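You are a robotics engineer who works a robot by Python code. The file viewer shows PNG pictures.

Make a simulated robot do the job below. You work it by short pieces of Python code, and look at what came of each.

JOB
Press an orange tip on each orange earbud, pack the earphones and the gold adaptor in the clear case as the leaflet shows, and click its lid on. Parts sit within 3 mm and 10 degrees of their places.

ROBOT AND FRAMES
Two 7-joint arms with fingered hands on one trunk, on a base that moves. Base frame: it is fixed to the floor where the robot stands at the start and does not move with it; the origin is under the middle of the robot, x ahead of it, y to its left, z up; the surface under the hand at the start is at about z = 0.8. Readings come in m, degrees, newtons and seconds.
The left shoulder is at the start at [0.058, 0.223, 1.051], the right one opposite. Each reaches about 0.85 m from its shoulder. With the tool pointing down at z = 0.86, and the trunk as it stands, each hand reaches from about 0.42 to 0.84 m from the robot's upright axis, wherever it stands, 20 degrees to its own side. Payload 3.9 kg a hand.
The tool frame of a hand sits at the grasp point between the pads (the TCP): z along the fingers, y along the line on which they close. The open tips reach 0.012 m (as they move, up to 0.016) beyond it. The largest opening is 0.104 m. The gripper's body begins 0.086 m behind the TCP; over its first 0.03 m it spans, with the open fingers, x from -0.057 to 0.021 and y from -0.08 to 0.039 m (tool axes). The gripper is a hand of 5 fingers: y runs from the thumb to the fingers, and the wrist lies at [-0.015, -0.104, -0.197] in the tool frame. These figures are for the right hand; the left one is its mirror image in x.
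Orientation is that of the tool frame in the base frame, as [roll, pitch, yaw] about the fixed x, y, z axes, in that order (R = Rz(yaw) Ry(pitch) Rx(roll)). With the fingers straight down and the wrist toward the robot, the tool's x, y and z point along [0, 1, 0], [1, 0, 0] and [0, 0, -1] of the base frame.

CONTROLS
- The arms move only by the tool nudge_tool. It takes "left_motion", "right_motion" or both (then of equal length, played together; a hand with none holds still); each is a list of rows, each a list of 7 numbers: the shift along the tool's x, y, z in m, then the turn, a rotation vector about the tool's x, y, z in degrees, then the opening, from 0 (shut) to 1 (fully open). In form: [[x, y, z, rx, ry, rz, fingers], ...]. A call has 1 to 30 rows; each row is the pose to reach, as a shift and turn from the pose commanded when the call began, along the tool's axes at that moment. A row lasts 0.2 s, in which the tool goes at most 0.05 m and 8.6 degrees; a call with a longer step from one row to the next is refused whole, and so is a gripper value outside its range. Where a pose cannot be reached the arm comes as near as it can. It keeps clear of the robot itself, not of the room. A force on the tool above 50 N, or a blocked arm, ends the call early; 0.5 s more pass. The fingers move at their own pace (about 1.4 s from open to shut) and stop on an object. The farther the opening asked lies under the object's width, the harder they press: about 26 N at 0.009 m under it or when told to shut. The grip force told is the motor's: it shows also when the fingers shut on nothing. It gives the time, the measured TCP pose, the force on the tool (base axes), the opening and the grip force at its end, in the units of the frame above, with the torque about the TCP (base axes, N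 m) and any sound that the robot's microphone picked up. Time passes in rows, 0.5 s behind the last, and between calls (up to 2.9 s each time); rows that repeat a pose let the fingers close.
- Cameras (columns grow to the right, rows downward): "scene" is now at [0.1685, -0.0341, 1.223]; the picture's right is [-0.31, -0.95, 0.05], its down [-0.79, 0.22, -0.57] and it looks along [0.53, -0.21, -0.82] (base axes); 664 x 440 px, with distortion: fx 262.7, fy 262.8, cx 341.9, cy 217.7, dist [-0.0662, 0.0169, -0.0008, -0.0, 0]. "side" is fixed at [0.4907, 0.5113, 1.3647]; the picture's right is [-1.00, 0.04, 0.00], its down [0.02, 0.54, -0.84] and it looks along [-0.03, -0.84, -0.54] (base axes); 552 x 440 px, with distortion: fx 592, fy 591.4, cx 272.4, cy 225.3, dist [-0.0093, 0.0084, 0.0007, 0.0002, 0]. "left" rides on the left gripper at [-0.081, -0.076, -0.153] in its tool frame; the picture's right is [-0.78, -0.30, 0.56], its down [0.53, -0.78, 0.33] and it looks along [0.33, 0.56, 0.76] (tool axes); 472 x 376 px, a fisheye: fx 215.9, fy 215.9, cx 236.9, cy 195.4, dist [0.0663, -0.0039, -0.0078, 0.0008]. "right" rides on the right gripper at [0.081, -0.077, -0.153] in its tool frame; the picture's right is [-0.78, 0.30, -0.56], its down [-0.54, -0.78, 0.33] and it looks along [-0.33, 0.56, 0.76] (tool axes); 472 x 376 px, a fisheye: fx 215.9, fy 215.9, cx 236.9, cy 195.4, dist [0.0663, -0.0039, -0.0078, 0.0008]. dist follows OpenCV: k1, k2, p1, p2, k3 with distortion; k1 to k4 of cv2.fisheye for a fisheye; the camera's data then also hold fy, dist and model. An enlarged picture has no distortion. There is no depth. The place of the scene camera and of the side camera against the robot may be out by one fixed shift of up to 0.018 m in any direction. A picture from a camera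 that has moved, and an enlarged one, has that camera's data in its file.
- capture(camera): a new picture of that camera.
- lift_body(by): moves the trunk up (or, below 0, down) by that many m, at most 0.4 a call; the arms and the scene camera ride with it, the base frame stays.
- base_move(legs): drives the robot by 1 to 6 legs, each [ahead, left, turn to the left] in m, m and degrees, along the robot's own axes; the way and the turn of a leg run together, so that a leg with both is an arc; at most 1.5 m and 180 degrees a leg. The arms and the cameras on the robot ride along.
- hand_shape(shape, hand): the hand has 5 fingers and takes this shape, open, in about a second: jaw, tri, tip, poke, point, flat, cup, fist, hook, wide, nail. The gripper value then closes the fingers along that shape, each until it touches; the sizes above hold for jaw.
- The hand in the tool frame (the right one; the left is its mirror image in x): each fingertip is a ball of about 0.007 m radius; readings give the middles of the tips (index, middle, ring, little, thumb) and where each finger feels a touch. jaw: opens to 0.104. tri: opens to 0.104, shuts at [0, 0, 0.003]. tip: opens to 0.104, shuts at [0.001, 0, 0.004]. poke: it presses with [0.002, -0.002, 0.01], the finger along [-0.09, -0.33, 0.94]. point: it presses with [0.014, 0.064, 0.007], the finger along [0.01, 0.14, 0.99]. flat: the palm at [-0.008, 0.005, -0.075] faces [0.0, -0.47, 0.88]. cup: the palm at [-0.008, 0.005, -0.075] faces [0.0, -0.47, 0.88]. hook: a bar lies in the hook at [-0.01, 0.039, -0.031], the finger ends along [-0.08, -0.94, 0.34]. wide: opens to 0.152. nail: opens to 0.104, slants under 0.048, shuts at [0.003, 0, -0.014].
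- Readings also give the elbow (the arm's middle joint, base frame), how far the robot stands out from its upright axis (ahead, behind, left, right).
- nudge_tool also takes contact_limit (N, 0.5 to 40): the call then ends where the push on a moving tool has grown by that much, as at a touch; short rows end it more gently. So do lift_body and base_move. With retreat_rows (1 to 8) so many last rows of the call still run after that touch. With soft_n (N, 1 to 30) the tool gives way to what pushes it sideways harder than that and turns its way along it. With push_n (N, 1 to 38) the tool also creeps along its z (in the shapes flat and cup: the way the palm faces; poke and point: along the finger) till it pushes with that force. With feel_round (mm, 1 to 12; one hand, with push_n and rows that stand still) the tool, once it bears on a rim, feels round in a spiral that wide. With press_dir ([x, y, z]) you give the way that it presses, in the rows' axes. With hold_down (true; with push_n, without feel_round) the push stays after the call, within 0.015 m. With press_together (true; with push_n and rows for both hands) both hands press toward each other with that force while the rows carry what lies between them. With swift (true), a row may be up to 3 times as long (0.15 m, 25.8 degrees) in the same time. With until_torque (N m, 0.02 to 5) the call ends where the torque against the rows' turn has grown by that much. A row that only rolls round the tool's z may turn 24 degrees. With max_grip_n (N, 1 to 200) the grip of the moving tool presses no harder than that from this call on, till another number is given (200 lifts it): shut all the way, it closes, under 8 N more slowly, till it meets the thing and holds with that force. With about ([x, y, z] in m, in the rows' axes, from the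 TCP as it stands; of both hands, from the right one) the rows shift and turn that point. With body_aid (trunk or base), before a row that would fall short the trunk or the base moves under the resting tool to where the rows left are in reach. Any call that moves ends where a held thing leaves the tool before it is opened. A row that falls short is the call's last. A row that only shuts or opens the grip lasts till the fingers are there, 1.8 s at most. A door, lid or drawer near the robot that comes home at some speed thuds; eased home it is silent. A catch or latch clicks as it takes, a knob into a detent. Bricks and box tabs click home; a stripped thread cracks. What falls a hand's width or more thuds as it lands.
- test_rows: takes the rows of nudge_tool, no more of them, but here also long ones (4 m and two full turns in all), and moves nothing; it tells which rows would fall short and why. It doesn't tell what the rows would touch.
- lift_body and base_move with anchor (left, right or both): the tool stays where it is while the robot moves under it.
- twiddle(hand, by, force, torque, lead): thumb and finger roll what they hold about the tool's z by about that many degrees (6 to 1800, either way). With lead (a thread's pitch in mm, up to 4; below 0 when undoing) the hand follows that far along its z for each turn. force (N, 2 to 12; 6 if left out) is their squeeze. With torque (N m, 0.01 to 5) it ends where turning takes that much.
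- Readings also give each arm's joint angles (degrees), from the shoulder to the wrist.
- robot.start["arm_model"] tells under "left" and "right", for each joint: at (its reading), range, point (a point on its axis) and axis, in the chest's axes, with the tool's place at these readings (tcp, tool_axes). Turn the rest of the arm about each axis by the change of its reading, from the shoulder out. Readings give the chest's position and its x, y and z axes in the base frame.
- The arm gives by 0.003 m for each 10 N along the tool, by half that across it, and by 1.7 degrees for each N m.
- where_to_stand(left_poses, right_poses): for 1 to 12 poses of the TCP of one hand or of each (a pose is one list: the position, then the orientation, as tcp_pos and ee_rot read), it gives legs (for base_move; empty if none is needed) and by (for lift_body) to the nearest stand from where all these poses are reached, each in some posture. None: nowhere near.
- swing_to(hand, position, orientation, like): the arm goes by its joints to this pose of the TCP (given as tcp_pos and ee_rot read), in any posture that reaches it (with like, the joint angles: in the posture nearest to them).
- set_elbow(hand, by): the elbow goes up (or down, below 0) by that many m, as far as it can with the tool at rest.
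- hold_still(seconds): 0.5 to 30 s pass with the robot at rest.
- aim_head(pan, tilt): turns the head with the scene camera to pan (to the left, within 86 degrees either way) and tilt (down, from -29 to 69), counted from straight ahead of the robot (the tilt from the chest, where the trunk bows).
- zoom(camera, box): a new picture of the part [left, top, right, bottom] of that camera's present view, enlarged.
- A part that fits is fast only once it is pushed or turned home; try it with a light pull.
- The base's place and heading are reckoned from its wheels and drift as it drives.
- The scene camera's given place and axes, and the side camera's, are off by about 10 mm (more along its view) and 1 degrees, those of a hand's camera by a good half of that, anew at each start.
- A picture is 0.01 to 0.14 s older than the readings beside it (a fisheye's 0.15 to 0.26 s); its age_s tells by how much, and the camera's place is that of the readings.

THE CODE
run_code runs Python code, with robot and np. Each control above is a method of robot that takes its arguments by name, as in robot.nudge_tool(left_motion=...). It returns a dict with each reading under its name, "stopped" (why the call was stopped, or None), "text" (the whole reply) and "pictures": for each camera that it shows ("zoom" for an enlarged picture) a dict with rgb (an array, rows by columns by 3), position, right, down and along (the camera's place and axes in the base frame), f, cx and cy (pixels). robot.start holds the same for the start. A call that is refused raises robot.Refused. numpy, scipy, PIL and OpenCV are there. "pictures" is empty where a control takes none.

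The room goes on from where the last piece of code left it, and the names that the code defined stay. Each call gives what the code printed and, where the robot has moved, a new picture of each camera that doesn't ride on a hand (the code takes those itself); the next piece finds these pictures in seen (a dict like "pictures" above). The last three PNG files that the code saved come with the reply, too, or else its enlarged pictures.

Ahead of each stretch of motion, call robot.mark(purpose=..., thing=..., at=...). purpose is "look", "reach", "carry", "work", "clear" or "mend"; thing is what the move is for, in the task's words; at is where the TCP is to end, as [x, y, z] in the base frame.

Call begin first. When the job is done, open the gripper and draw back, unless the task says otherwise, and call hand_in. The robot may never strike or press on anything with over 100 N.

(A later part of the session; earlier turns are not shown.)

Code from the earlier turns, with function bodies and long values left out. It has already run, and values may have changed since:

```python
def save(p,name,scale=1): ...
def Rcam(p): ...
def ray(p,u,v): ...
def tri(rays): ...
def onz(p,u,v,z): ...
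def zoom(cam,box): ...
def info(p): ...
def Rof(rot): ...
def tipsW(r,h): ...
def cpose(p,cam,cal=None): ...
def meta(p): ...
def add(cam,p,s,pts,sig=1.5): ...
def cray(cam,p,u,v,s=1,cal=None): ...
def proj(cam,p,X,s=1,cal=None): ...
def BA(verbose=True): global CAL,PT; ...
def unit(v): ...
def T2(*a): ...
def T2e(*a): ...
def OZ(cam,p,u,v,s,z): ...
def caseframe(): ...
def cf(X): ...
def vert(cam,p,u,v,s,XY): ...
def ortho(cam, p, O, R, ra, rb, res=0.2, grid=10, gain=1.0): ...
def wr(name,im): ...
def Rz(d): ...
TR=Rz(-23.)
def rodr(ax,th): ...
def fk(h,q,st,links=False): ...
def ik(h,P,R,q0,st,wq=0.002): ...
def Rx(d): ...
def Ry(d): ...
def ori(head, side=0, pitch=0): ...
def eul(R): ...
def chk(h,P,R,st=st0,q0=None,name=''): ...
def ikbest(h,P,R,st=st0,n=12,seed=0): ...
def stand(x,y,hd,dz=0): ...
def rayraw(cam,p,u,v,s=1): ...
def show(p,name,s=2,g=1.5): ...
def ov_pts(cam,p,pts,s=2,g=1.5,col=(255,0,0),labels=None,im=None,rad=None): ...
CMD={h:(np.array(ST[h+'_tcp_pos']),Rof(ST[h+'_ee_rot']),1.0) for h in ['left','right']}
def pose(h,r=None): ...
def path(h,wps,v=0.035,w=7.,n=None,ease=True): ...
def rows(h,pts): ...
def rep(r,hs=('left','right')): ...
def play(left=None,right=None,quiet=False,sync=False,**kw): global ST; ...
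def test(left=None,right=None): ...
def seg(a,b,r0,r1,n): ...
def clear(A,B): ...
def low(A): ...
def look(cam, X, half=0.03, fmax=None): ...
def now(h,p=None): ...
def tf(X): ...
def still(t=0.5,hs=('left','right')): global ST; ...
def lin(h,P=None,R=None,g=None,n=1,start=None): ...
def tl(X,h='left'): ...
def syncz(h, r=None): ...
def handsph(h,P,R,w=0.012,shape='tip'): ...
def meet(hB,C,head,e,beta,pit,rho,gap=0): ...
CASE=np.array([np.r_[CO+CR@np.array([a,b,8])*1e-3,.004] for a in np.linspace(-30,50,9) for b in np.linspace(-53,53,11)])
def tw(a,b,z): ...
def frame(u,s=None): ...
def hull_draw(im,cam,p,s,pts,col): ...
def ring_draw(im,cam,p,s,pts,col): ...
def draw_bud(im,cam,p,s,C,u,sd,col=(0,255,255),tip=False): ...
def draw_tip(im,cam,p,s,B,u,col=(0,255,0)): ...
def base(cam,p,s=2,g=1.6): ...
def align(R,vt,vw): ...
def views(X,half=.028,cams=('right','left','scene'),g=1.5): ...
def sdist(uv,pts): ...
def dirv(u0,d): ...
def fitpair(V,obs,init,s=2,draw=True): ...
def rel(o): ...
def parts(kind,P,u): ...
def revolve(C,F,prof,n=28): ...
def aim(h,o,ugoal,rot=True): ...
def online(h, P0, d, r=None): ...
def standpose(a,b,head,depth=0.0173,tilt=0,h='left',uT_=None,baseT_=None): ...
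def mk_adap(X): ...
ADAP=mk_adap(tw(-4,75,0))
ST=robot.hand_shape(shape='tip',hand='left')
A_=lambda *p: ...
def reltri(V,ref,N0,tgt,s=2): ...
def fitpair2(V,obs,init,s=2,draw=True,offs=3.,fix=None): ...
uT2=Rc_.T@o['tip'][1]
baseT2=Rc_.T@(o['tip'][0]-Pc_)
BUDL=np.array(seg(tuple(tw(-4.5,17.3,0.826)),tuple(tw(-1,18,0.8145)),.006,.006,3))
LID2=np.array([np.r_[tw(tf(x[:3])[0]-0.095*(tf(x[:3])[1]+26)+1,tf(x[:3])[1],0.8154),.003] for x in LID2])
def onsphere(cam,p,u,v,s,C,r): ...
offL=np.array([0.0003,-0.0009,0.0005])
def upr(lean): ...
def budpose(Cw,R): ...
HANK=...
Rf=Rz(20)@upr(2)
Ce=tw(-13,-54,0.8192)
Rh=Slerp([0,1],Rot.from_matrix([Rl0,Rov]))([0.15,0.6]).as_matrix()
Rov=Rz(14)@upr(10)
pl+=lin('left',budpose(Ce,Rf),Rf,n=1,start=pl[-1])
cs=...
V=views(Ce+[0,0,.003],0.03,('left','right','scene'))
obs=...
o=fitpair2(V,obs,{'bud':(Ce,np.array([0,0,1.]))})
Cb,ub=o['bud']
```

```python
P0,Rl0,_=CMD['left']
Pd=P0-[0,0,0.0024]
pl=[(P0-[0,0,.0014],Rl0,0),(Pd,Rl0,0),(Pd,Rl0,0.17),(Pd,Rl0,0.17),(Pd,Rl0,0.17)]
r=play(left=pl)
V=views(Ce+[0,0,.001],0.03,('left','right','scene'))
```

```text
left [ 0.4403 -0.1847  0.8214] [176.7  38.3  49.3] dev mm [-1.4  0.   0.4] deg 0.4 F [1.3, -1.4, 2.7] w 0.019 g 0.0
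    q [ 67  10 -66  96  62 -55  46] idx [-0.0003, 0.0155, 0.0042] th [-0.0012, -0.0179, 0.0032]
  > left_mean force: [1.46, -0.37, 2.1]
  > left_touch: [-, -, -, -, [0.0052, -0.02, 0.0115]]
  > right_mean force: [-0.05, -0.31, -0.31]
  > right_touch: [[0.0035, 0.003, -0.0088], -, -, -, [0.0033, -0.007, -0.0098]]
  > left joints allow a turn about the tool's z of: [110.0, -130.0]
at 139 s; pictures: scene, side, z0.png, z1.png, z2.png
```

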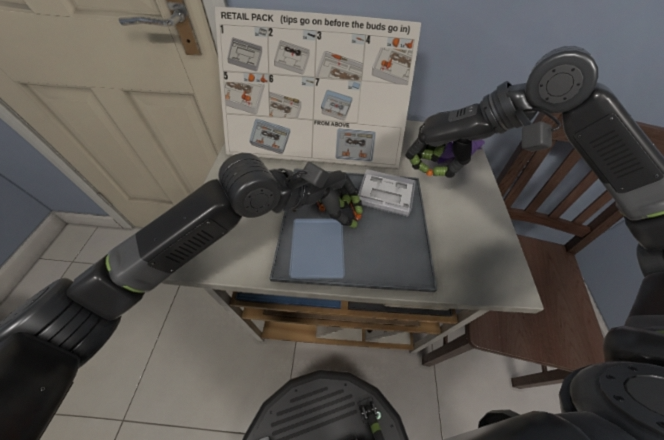

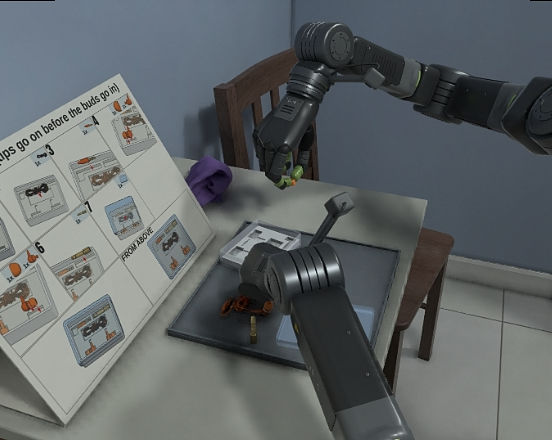

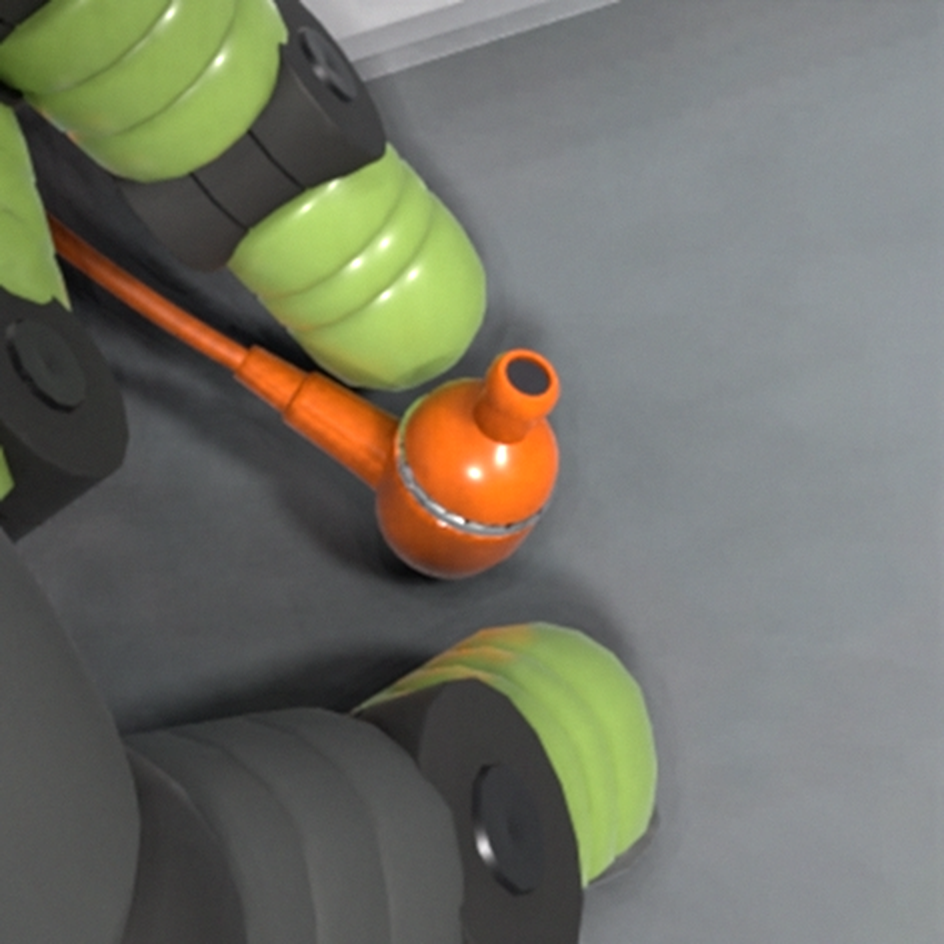

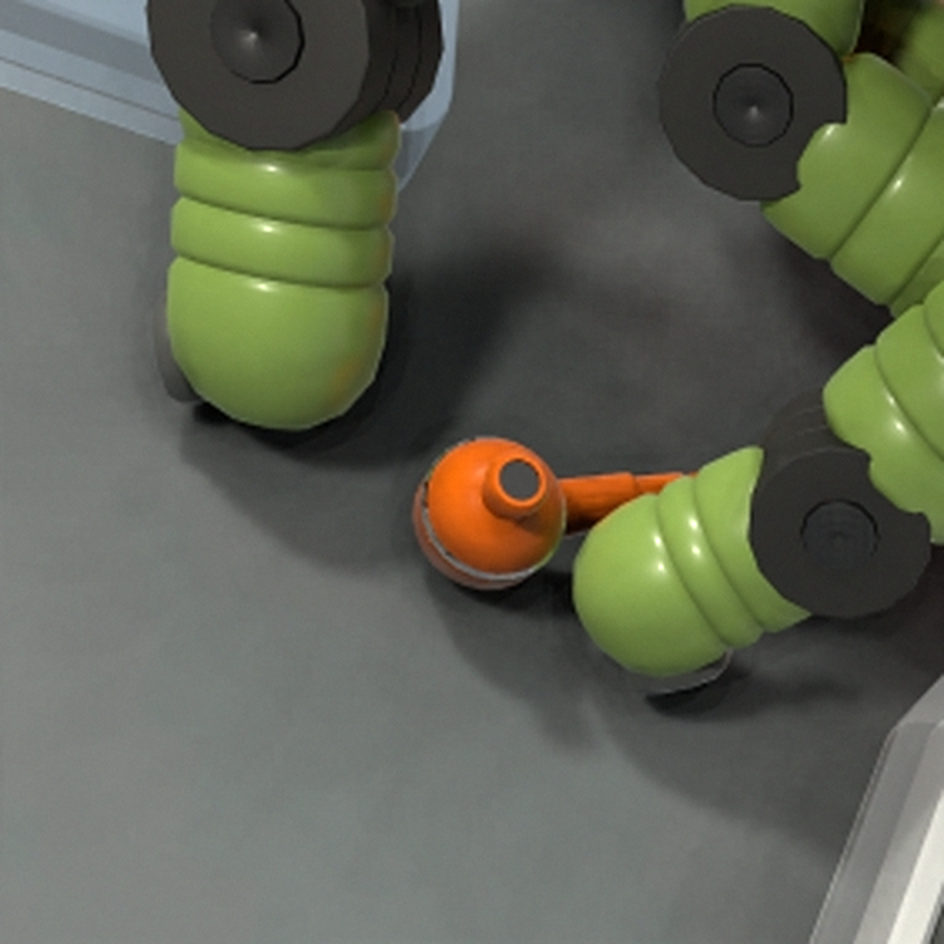

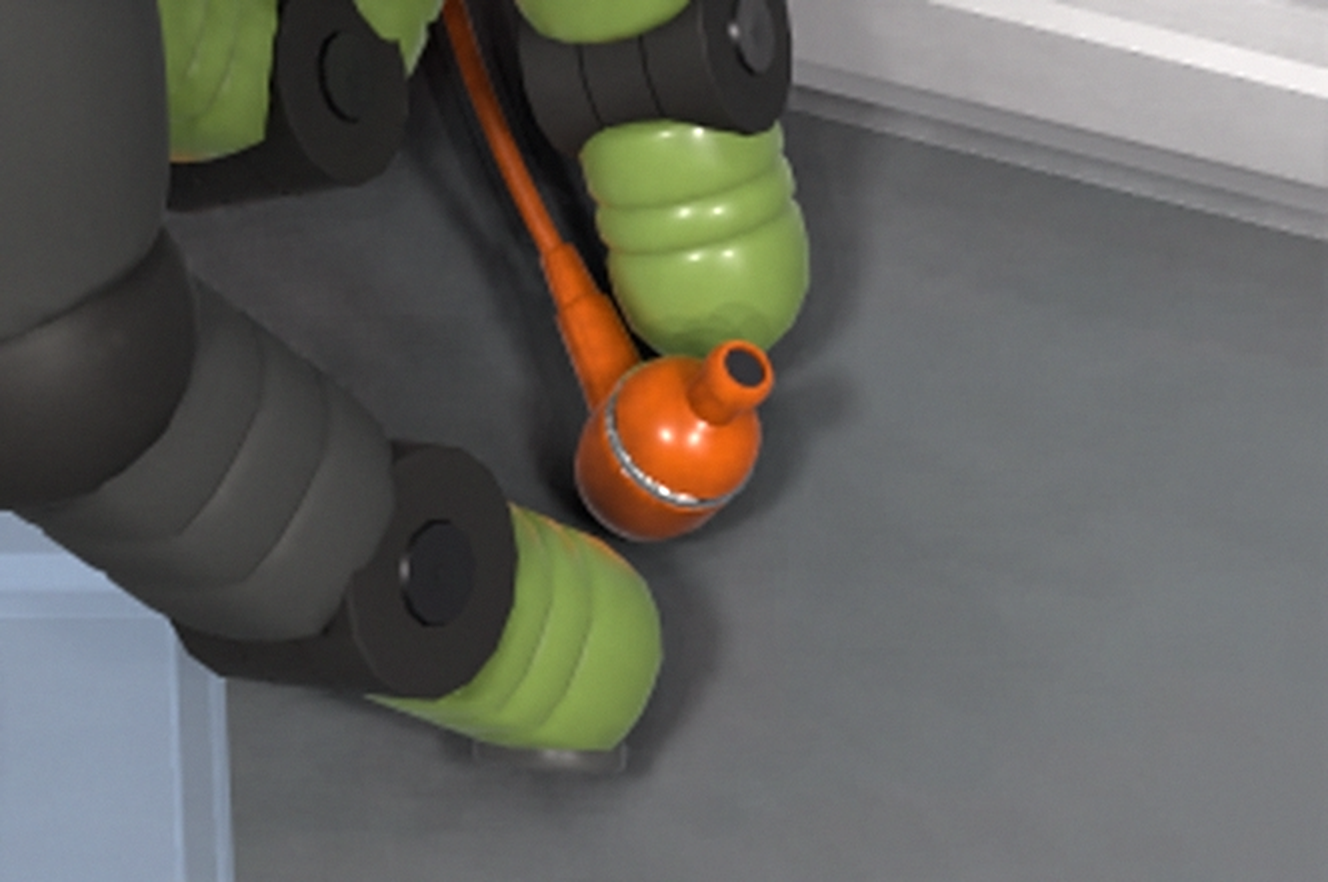

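```python
obs={('bud','left'):{'end':A_(528,376),'lip':A_((487,375),(560,388),(522,349)),'body':A_((378,510),(400,560),(450,578),(505,558),(558,460),(465,379),(420,400)),'ring':A_((403,470),(430,505),(470,527),(510,530))},
('bud','right'):{'end':A_(519,479),'lip':A_((489,483),(548,485),(520,453)),'body':A_((413,515),(440,572),(490,589),(566,515),(490,437)),'ring':A_((428,520),(450,560),(490,577),(525,573))},
('bud','scene'):{'end':A_(746,367),'lip':A_((740,340),(774,375),(712,353)),'body':A_((576,470),(600,522),(645,541),(700,523),(761,435),(670,356)),'ring':A_((611,430),(635,475),(680,499),(715,502))}}
o=fitpair2(V,obs,{'bud':(tw(-11,-55,0.8155),TR@unit(np.array([0,-.3,1.])))});Cb,ub=o['bud'];print(tf(Cb),TR.T@ub,np.degrees(np.arccos(ub[2])))
print(T2e(*[(c,V[c],*obs[('bud',c)]['end'],2) for c in V]),Cb+ub*.0123)
for hd in (20,40,60,80,100):
  for f in (1,0.5,0):
    ug=unit(np.array([0,0,1.])*(1-f)+ub*f);R=align(ori(hd),uT2,ug);P=tw(*tf(Cb)[:2],0.8084)-np.r_[ub[:2]*.0068,0]+ug*(0.0191 if f==1 else 0.0141)-R@baseT2
    B=handsph('right',P,R,0.005,'nail');print(hd,f,'low',low(B),'lid',clear(B,LID2)[0],'case',clear(B,CASE)[0],'budL',clear(B,BUDL)[0],'hank',clear(B,HANK)[0],end=' ');chk('right',P,R,ST)
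```

```text
rms 0.74 offsets [[-0.1, 1.4], [-0.3, -1.7], [-0.2, -0.2]] scale % [-2.8  0. ]
[-11.  -54.8   1.4] [-0.0636 -0.3481  0.9353] 20.72601434936728
(array([ 0.4377, -0.1934,  0.8278]), array([0.75, 0.17, 0.71])) [ 0.4383 -0.1946  0.8269]
20 1 low 13.6 lid 29.4 case 8.8 budL 56.1 hank 38.2           right  [ 22  63 -21 137  44 -53  41] err 0.0mm 0.0deg margin 7 elbow [ 0.11 -0.51  0.9 ]
20 0.5 low 13.7 lid 24.1 case 8.4 budL 45.9 hank 30.0           right  [ 35  57 -28 135  45 -71  38] err 0.0mm 0.0deg margin 9 elbow [ 0.16 -0.49  0.89]
20 0 low 15.2 lid 22.2 case 8.5 budL 37.7 hank 25.1           right  [ 56  57 -47 133  49 -80  43] err 0.0mm 0.0deg margin 11 elbow [ 0.21 -0.49  0.93]
40 1 low 12.1 lid 26.8 case 12.8 budL 51.9 hank 39.0           right  [ 21  65 -18 130  66 -43   8] err 0.0mm 0.0deg margin 14 elbow [ 0.11 -0.52  0.91]
40 0.5 low 13.4 lid 21.1 case 11.6 budL 39.4 hank 29.4           right  [ 34  60 -25 130  63 -61  11] err 0.0mm 0.0deg margin 14 elbow [ 0.15 -0.5   0.9 ]
40 0 low 15.2 lid 19.0 case 11.0 budL 29.2 hank 24.1           right  [ 50  58 -39 128  63 -73  15] err 0.0mm 0.0deg margin 16 elbow [ 0.19 -0.49  0.92]
60 1 low 11.9 lid 24.4 case 16.4 budL 50.6 hank 39.8           right  [ 25  63 -18 123  90 -48 -28] err 0.0mm 0.0deg margin 21 elbow [ 0.12 -0.51  0.9 ]
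60 0.5 low 13.4 lid 18.3 case 13.1 budL 37.6 hank 29.1           right  [ 38  60 -27 122  82 -61 -18] err 0.0mm 0.0deg margin 22 elbow [ 0.16 -0.5   0.9 ]
60 0 low 15.2 lid 16.0 case 12.6 budL 26.9 hank 23.2           right  [ 52  58 -39 120  79 -71 -11] err 0.0mm 0.0deg margin 24 elbow [ 0.2  -0.49  0.92]
80 1 low 13.0 lid 22.8 case 15.8 budL 50.8 hank 42.3           right  [ 31  55 -16 115 100 -65 -53] err 0.0mm 0.0deg margin 29 elbow [ 0.15 -0.49  0.88]
80 0.5 low 13.5 lid 15.8 case 16.3 budL 38.8 hank 32.2           right  [ 44  57 -30 114  96 -69 -44] err 0.0mm 0.0deg margin 30 elbow [ 0.18 -0.49  0.9 ]
80 0 low 15.2 lid 13.0 case 16.6 budL 30.6 hank 26.7           right  [ 58  56 -44 112  94 -75 -35] err 0.0mm 0.0deg margin 32 elbow [ 0.22 -0.49  0.93]
100 1 low 15.3 lid 22.1 case 8.2 budL 48.8 hank 43.4           right  [ 42  54 -26 108 108 -75 -72] err 0.0mm 0.0deg margin 36 elbow [ 0.18 -0.48  0.89]
100 0.5 low 13.8 lid 14.7 case 7.7 budL 34.8 hank 33.6           right  [ 54  55 -39 106 106 -78 -64] err 0.0mm 0.0deg margin 37 elbow [ 0.21 -0.48  0.92]
100 0 low 15.2 lid 11.5 case 9.6 budL 25.0 hank 28.2           right  [ 67  53 -53 104 105 -81 -57] err 0.0mm 0.0deg margin 34 elbow [ 0.24 -0.48  0.95]
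at 139 s; pictures: none, as the robot has not moved
```

```python
P0,Rl0,_=CMD['left']
PwL=np.array([0.375,0.0,0.905]);RwL=ori(-23,-35,0)
pl=path('left',[(P0+[0,0.002,0.022],Rl0,0.17),(P0+[-0.015,0.05,0.06],Rl0,0.17),(PwL,RwL,0.17)],n=12,v=0.025)
RT=align(ori(60),uT2,ub);Ppre=Cb+ub*0.028-RT@baseT2
pr=[CMD['right']]*3+path('right',[(Ppre+ub*0.035+[0,-0.01,0.005],RT,0),(Ppre,RT,0)],n=10)
pl=pl+[pl[-1]]
cs=[]
for a,b in zip(pl,pr):
    A=handsph('left',a[0],a[1],0.018,'tip');B=handsph('right',b[0],b[1],0.005,'nail')
    cs.append([clear(A,B)[0]]+[clear(A,X)[0] for X in (BUDL,LID2,CASE,ADAP)]+[clear(B,CASE)[0]])
print(np.array(cs).min(0),np.array(cs).argmin(0));chk('left',PwL,RwL,ST)
assert np.array(cs).min()>2
robot.mark(purpose='carry',thing='orange tip to the right earbud',at=[float(x) for x in Ppre])
r=play(left=pl+[pl[-1]]*2,right=pr)
V=views(Cb+ub*.018,0.03,('left','right','side'))
```

```text
[99.5  7.7 13.7 19.3 34.5 29.1] [ 1  0  0  0  0 12]
          left   [ 73  44 -59 136  64 -67  75] err 0.0mm 0.0deg margin 8 elbow [0.29 0.44 0.95]
left [0.3738 0.     0.9033] [-179.8   35.    66.7] dev mm [-1.2  0.  -1.7] deg 0.4 F [-1.0, -0.6, -0.2] w 0.0162 g 0.1
    q [ 68  41 -53 135  64 -71  72] idx [-0.0003, 0.0155, 0.0042] th [0.0, -0.0163, 0.0027]
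right [ 0.4408 -0.1969  0.8373] [158.    2.4 149.4] dev mm [1.3 0.3 0.6] deg 0.3 F [0.0, -0.4, 1.1] w 0.0047 g 3.3
    q [ 25  63 -15 124  92 -50 -28] idx [0.0044, 0.0079, -0.0126] th [0.0023, -0.0121, -0.0157]
  > left_mean force: [-0.31, 0.23, 0.4]
  > right_mean force: [0.55, -0.19, 0.0]
  > right_touch: [[0.0041, 0.0024, -0.0083], -, -, -, [0.0022, -0.0074, -0.0086]]
  > left joints allow a turn about the tool's z of: [230.0, -150.0]
  > right joints allow a turn about the tool's z of: [100.0, -180.0]
at 142 s; pictures: scene, side, z0.png, z1.png, z2.png
```

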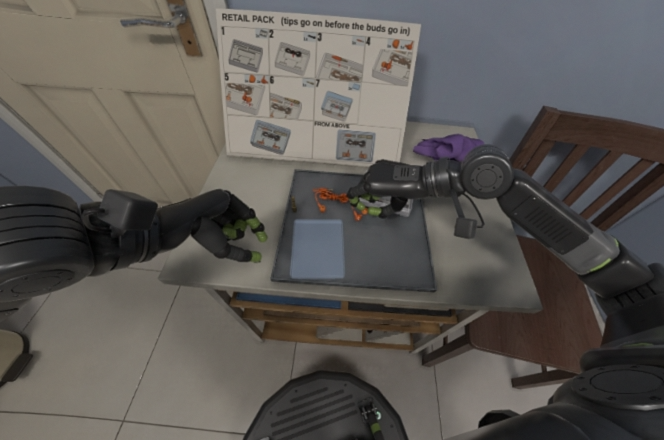

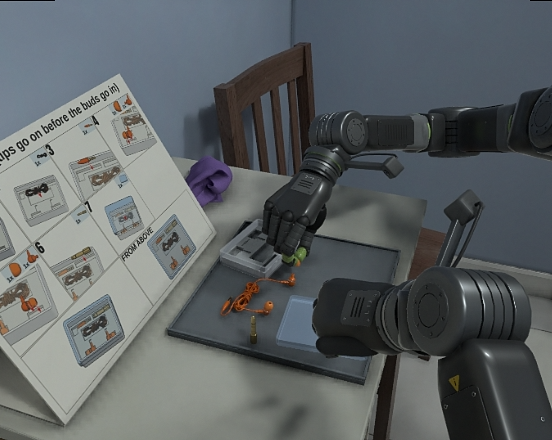

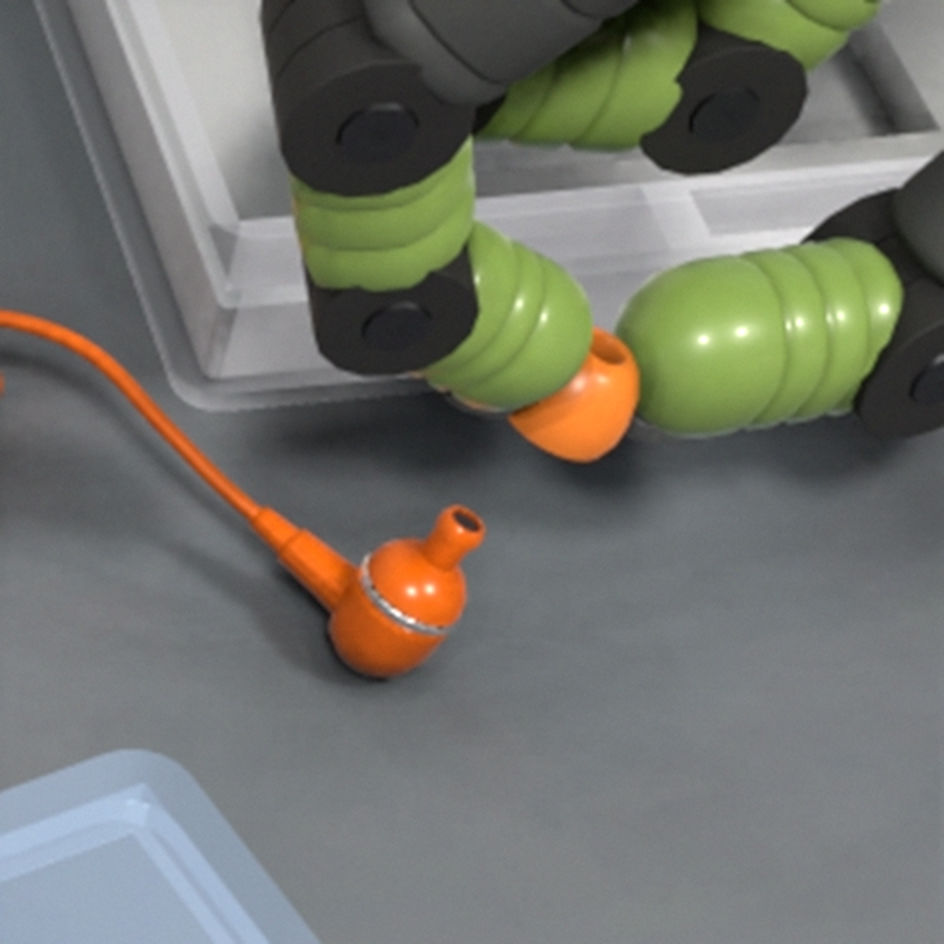

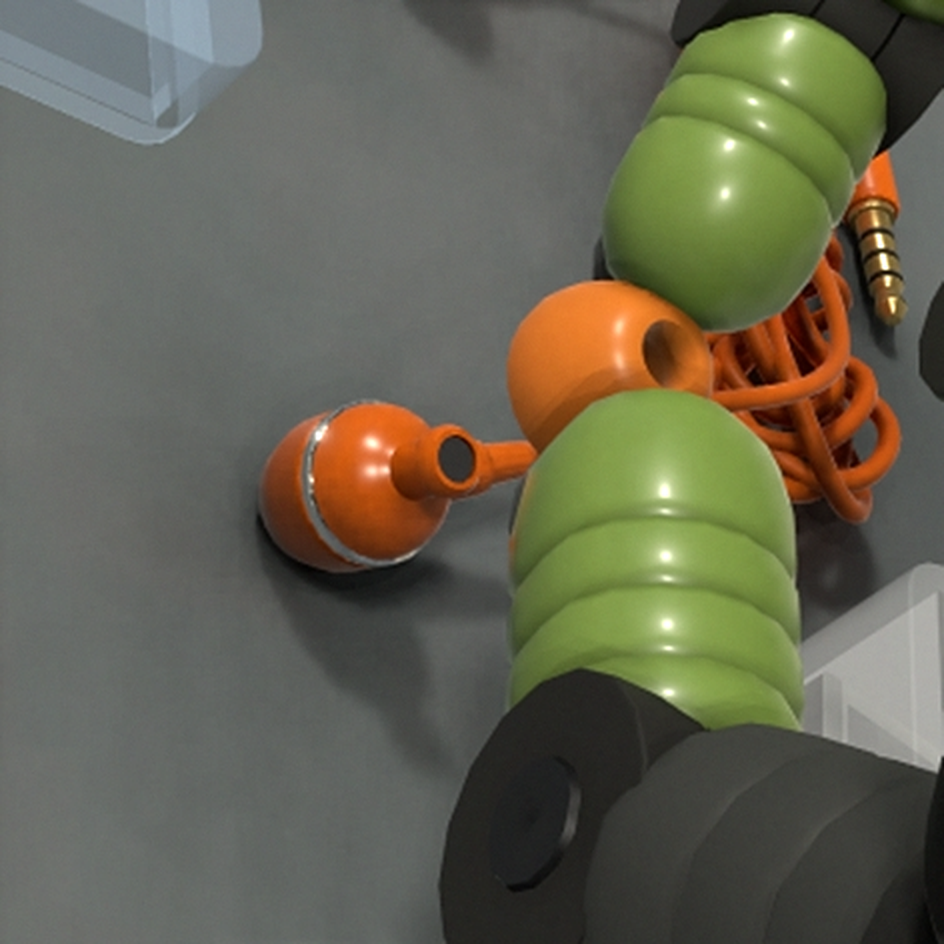

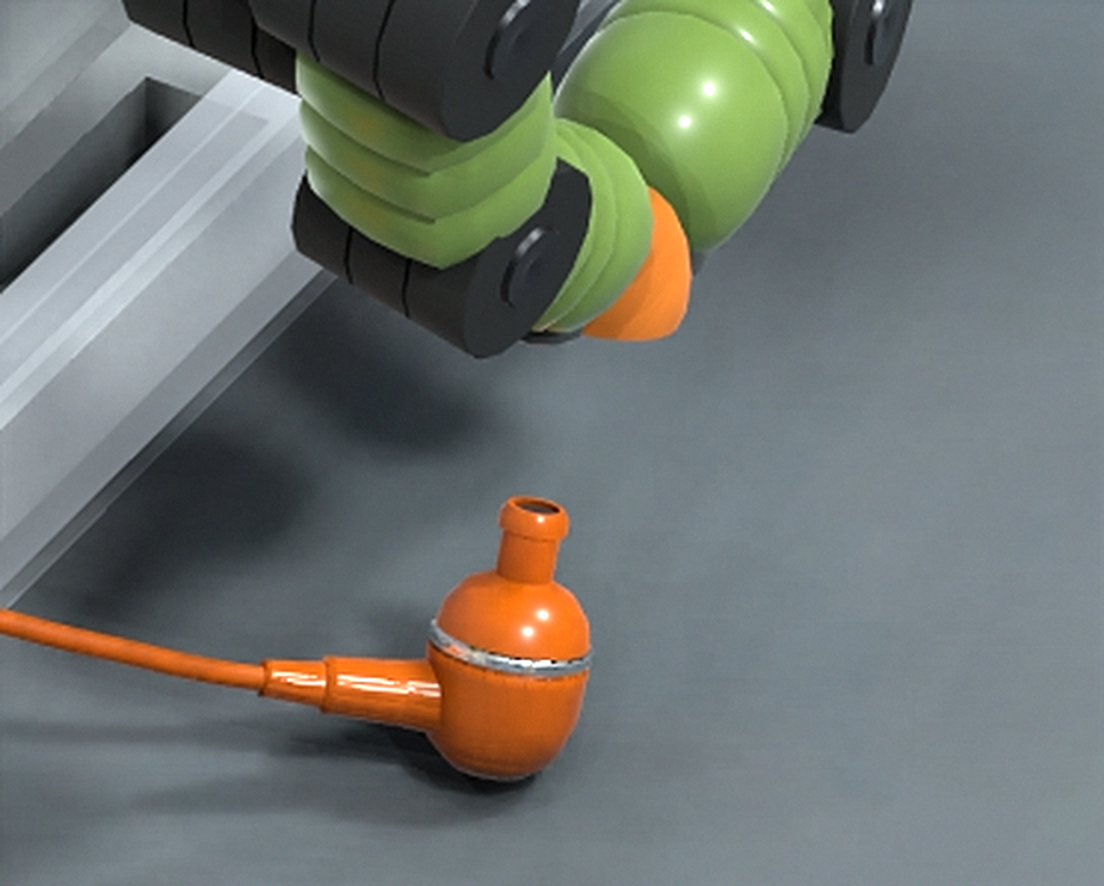

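```python
obs={('bud','left'):{'end':A_(466,520),'lip':A_((457,505),(485,528),(442,515),(475,549)),'noz':A_((430,535),(462,558)),'body':A_((329,625),(345,662),(385,678),(425,663),(466,595),(400,539),(370,553)),'ring':A_((365,570),(380,603),(410,623),(440,630))},
('tip','left'):{'hole':A_(610,349),'sil':A_((509,420),(530,443),(560,457),(585,462),(610,452),(632,420),(640,385),(630,347),(600,328))},
('bud','right'):{'end':A_(457,459),'lip':A_((450,425),(455,498),(481,460)),'noz':A_((415,443),(420,500)),'body':A_((260,495),(280,555),(335,572),(400,560),(443,520),(375,401),(410,410),(300,420),(275,450)),'ring':A_((335,418),(310,470),(318,525),(350,557),(385,565))},
('tip','right'):{'hole':A_(670,355),'sil':A_((508,370),(520,330),(555,293),(600,280),(645,290),(690,322),(712,360),(710,398),(515,415),(533,450))},
('bud','side'):{'end':A_(537,506),'lip':A_((501,515),(570,520),(535,496)),'noz':A_((499,550),(556,560),(497,570),(555,577)),'body':A_((426,660),(440,605),(470,577),(580,603),(592,650),(578,715),(550,765),(505,780),(455,762),(430,730)),'ring':A_((440,640),(480,660),(530,668),(575,666))},
('tip','side'):{'sil':A_((584,332),(620,340),(655,339),(680,327),(690,300),(690,255),(675,212),(652,187))}}
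o=fitpair2(V,obs,{'tip':(Cb+ub*.028,ub),'bud':(Cb,ub)});rel(o);print(tf(o['bud'][0]),TR.T@o['bud'][1],np.degrees(np.arccos(o['bud'][1][2])))
Pc_,Rc_,_=CMD['right'];print(Rc_.T@o['tip'][1],Rc_.T@(o['tip'][0]-Pc_))
```

```text
rms 0.98 offsets [[3.8, 0.2], [2.5, -1.6], [0.6, -1.3]] scale % [ 1.1 -1.1]
tip base in bud frame (u,s,n) mm [27.08 -1.21  1.95] tilt deg [-1.1  2.8] bud (array([ 0.441 , -0.1904,  0.8151]), array([-0.1773, -0.3512,  0.9193])) tip (array([ 0.435 , -0.198 ,  0.8405]), array([-0.1956, -0.3044,  0.9323]))
[-11.  -54.2   1.1] [-0.026  -0.3926  0.9193] 23.170214259158147
[-0.0254  0.0128 -0.9996] [ 0.0033 -0.0013 -0.0047]
at 142 s; pictures: none, as the robot has not moved
```

```python
Pa,Ra=aim('right',o,0.020,False);Pb,Rb_=aim('right',o,0.0146,False)
pr=lin('right',Pa,Ra,n=2);pr+=lin('right',Pb,Rb_,n=2,start=pr[-1])
robot.mark(purpose='work',thing='orange tip on the right earbud',at=[float(x) for x in aim('right',o,0.007,False)[0]])
r=play(right=pr+[pr[-1]]*2)
V=views(Cb+ub*.011,0.022,('left','right','side'))
```

```text
right [ 0.4423 -0.1949  0.825 ] [158.    2.4 149.4] dev mm [-0.6 -0.1  0.2] deg 0.3 F [0.0, -0.8, -0.5] w 0.0047 g 3.2
    q [ 25  62 -16 123  90 -50 -29] idx [0.0044, 0.0079, -0.0126] th [0.0023, -0.0121, -0.0157]
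  > left_mean force: [-0.2, -0.19, -0.37]
  > right_mean force: [-0.02, -0.28, 0.01]
  > right_touch: [[0.0039, 0.0027, -0.0085], -, -, -, [0.0031, -0.0067, -0.0089]]
  > right joints allow a turn about the tool's z of: [100.0, -180.0]
at 143 s; pictures: scene, side, z0.png, z1.png, z2.png
```

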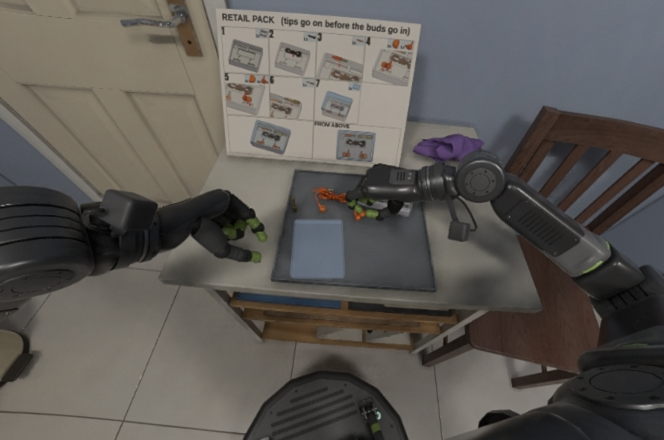

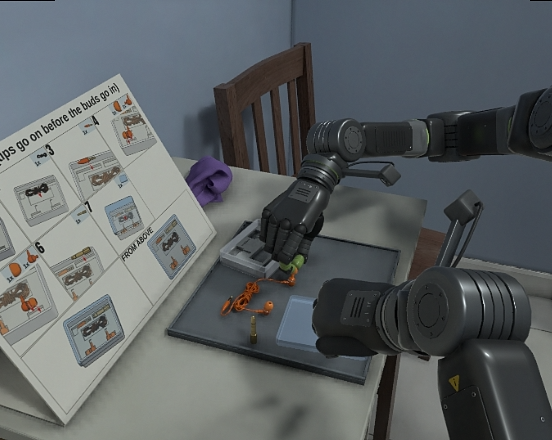

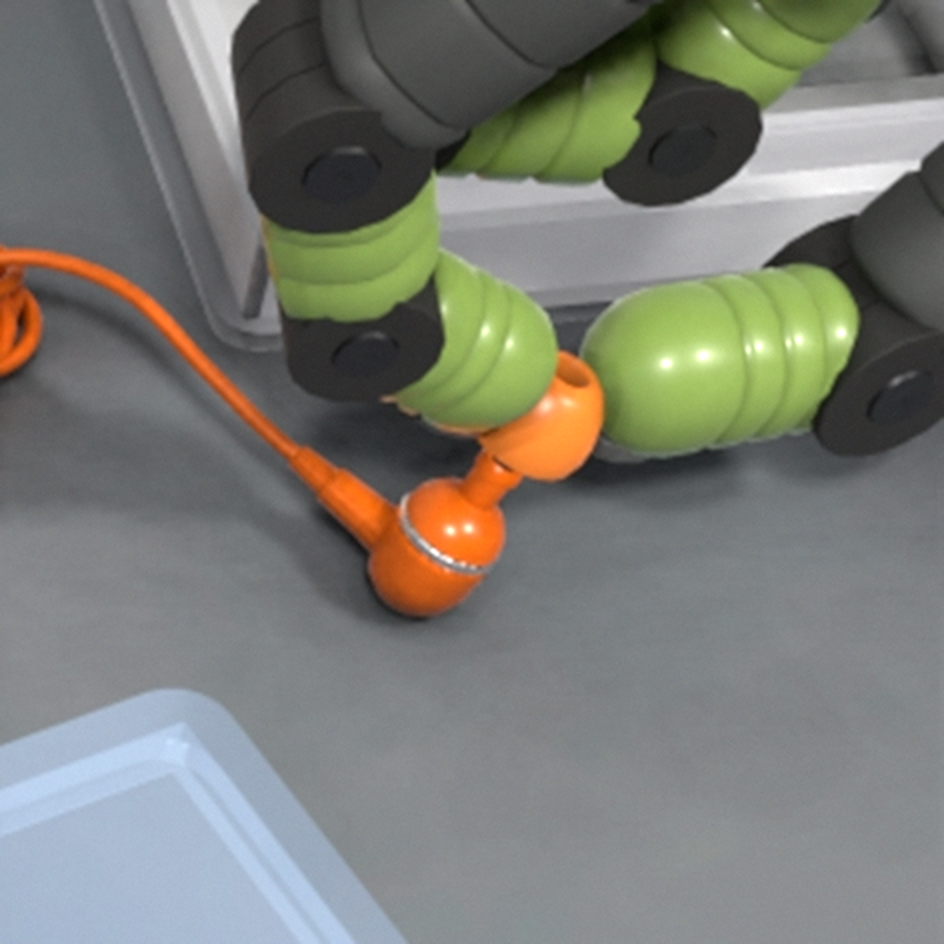

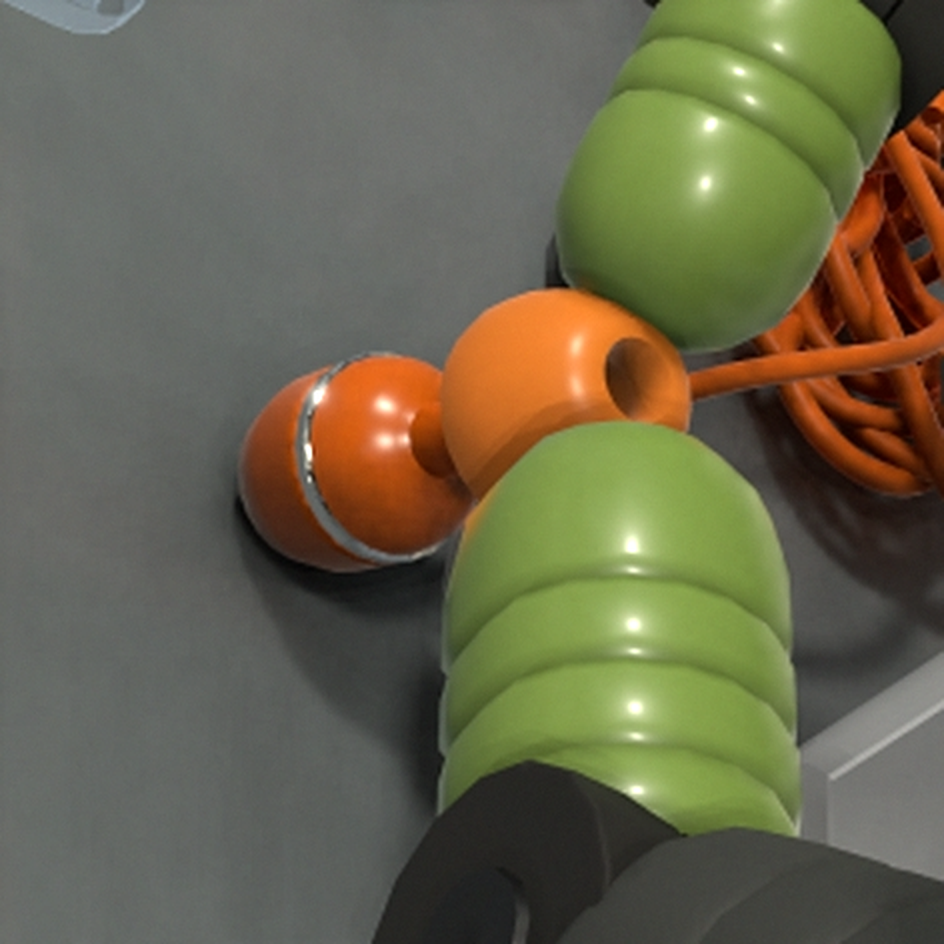

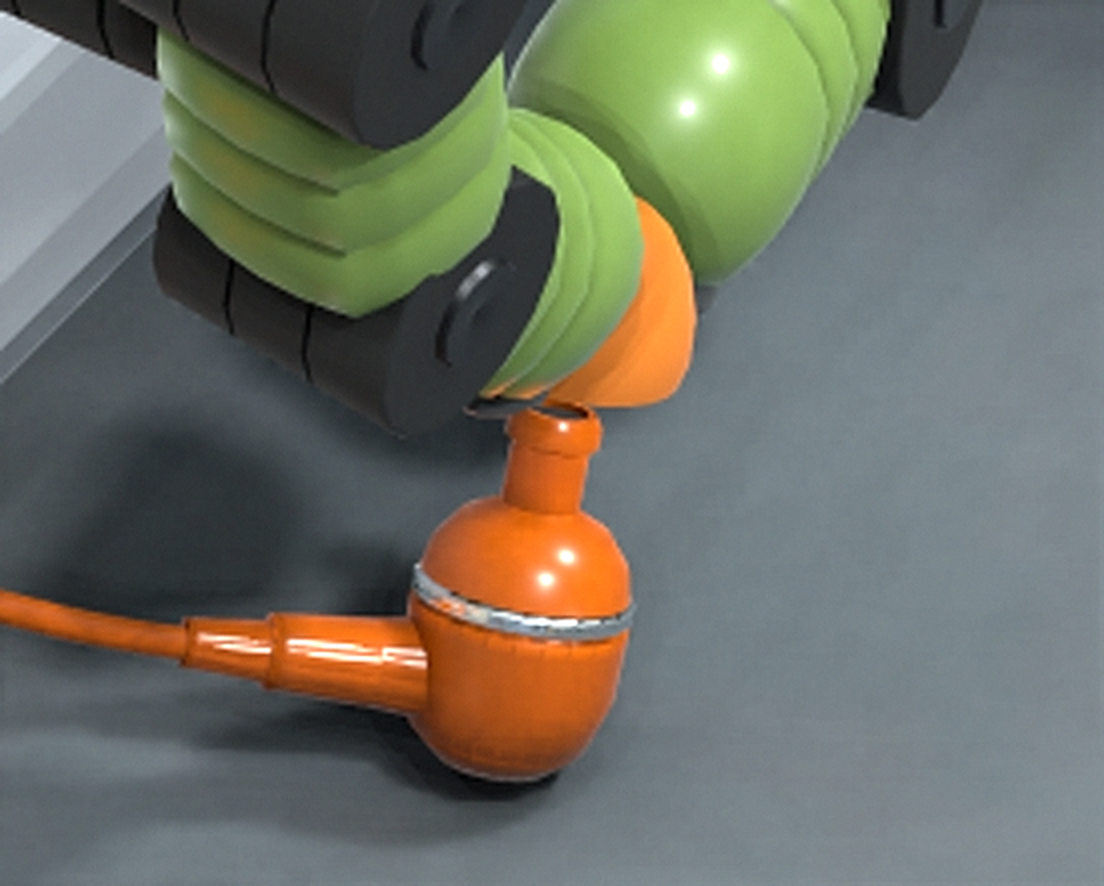

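```python
obs={('bud','left'):{'noz':A_((467,478),(474,464),(499,500),(508,490)),'body':A_((369,565),(385,602),(422,616),(462,601),(505,535),(440,478),(410,490)),'ring':A_((403,510),(418,541),(450,562),(478,570))},
('tip','left'):{'hole':A_(574,372),'sil':A_((477,438),(495,460),(525,475),(550,481),(575,470),(597,440),(604,408),(595,372),(566,352))},
('bud','right'):{'body':A_((239,475),(262,545),(335,572),(400,562),(380,352),(425,363),(295,378),(258,415)),'ring':A_((335,372),(304,440),(313,505),(350,546),(395,560))},
('tip','right'):{'hole':A_(641,381),'sil':A_((441,400),(453,350),(495,305),(550,289),(605,300),(660,335),(689,385),(688,428),(448,450),(475,495))},
('bud','side'):{'end':A_(558,410),'lip':A_((509,425),(602,432)),'noz':A_((506,470),(586,480),(502,493),(582,505)),'body':A_((408,605),(428,545),(465,504),(615,540),(631,590),(617,680),(580,748),(505,781),(445,760),(414,720)),'ring':A_((425,583),(480,613),(550,628),(610,625))},
('tip','side'):{'sil':A_((550,398),(600,406),(650,405),(680,390),(694,350),(694,290),(675,235),(640,197))}}
o2=fitpair2(V,obs,{'tip':(o['bud'][0]+o['bud'][1]*.0146,o['tip'][1]),'bud':o['bud']});rel(o2)
N_=o2['bud'][0]+o2['bud'][1]*.0123;Ft=frame(o2['tip'][1],[1,0,0]);print('nozzle end in tip frame',Ft.T@(N_-o2['tip'][0])*1e3)
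V4=look('scene',Cb+ub*.011,0.02);show(V4,'s.png',2)
```

```text
rms 0.91 offsets [[2.6, 0.2], [0.6, -2.2], [0.0, -0.6]] scale % [ 1.2 -1.7]
tip base in bud frame (u,s,n) mm [14.78  0.09 -0.09] tilt deg [0.1 3.9] bud (array([ 0.4406, -0.1906,  0.8159]), array([-0.1859, -0.3639,  0.9127])) tip (array([ 0.4379, -0.1961,  0.8293]), array([-0.1832, -0.2993,  0.9364]))
nozzle end in tip frame [-2.4729 -0.0814  0.2618]
at 143 s; pictures: s.png
```

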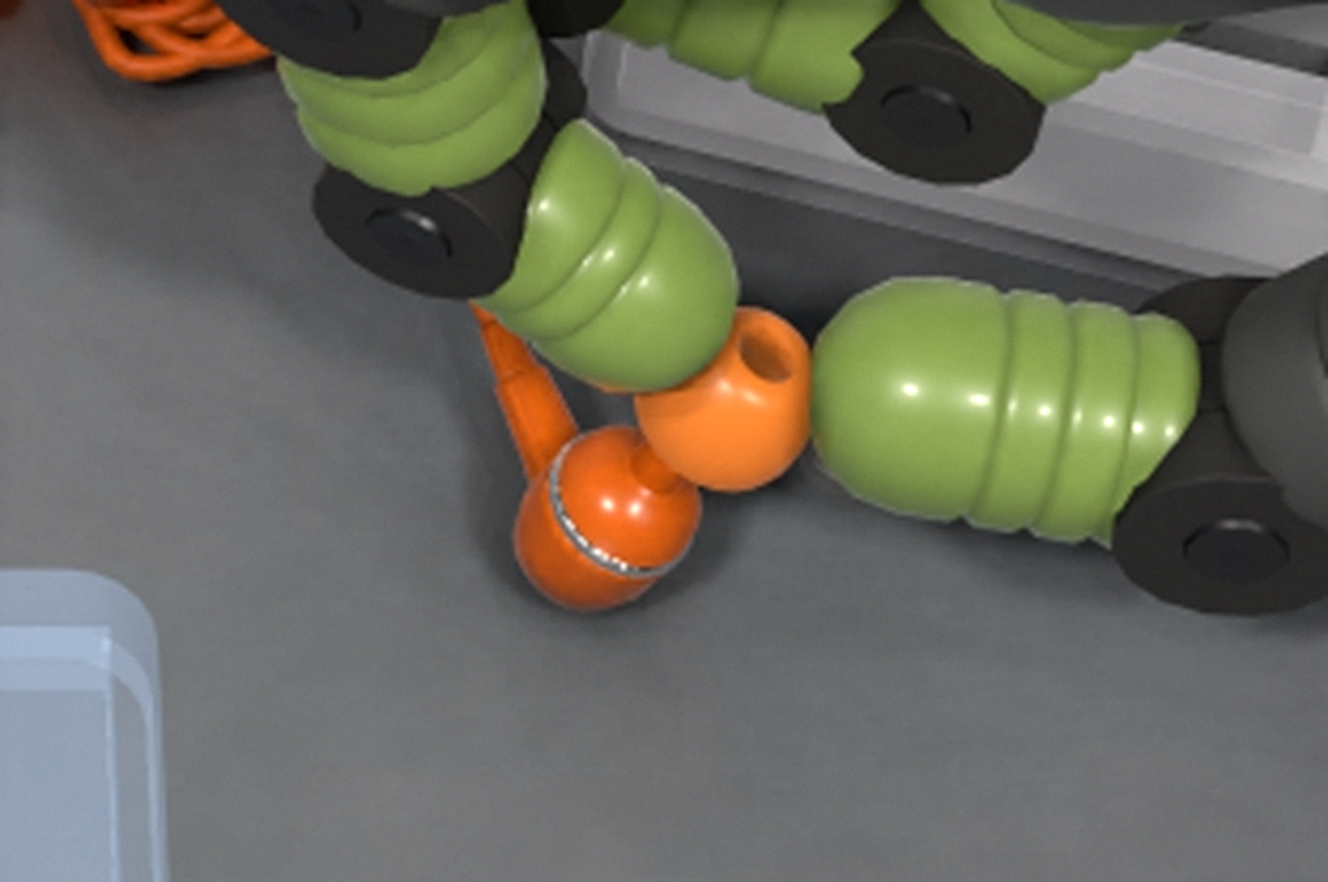

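```python
uu=unit(o2['bud'][1]*2+o2['tip'][1]);P0,Rr0,_=CMD['right']
pr=[(P0-uu*d*1e-3,Rr0,0) for d in (1.2,2.2,3.1,4.0,4.9,5.8,6.4,6.4)]
r=play(right=pr,contact_limit=4)
print('F along u',np.array(r['right_wrist_force'])@uu, 'moved',(pose('right')[0]-P0)@uu)
V=views(Cb+ub*.008,0.022,('scene','right','side'))
```

```text
right [ 0.4453 -0.1929  0.8213] [158.    2.4 149.4] dev mm [ 1.2 -0.3  2.4] deg 0.3 F [-0.6, -0.4, 2.1] w 0.0054 g 3.0
    q [ 25  61 -17 122  90 -50 -29] idx [0.0037, 0.0082, -0.0143] th [0.0032, -0.0127, -0.0151]
  > right_touch: [[0.0045, 0.0027, -0.0091], -, -, -, [0.0028, -0.0072, -0.0105]]
  > right joints allow a turn about the tool's z of: [100.0, -180.0]
F along u 2.182349473618483 moved -0.004284253399762914
at 145 s; pictures: scene, side, z0.png, z1.png, z2.png
```

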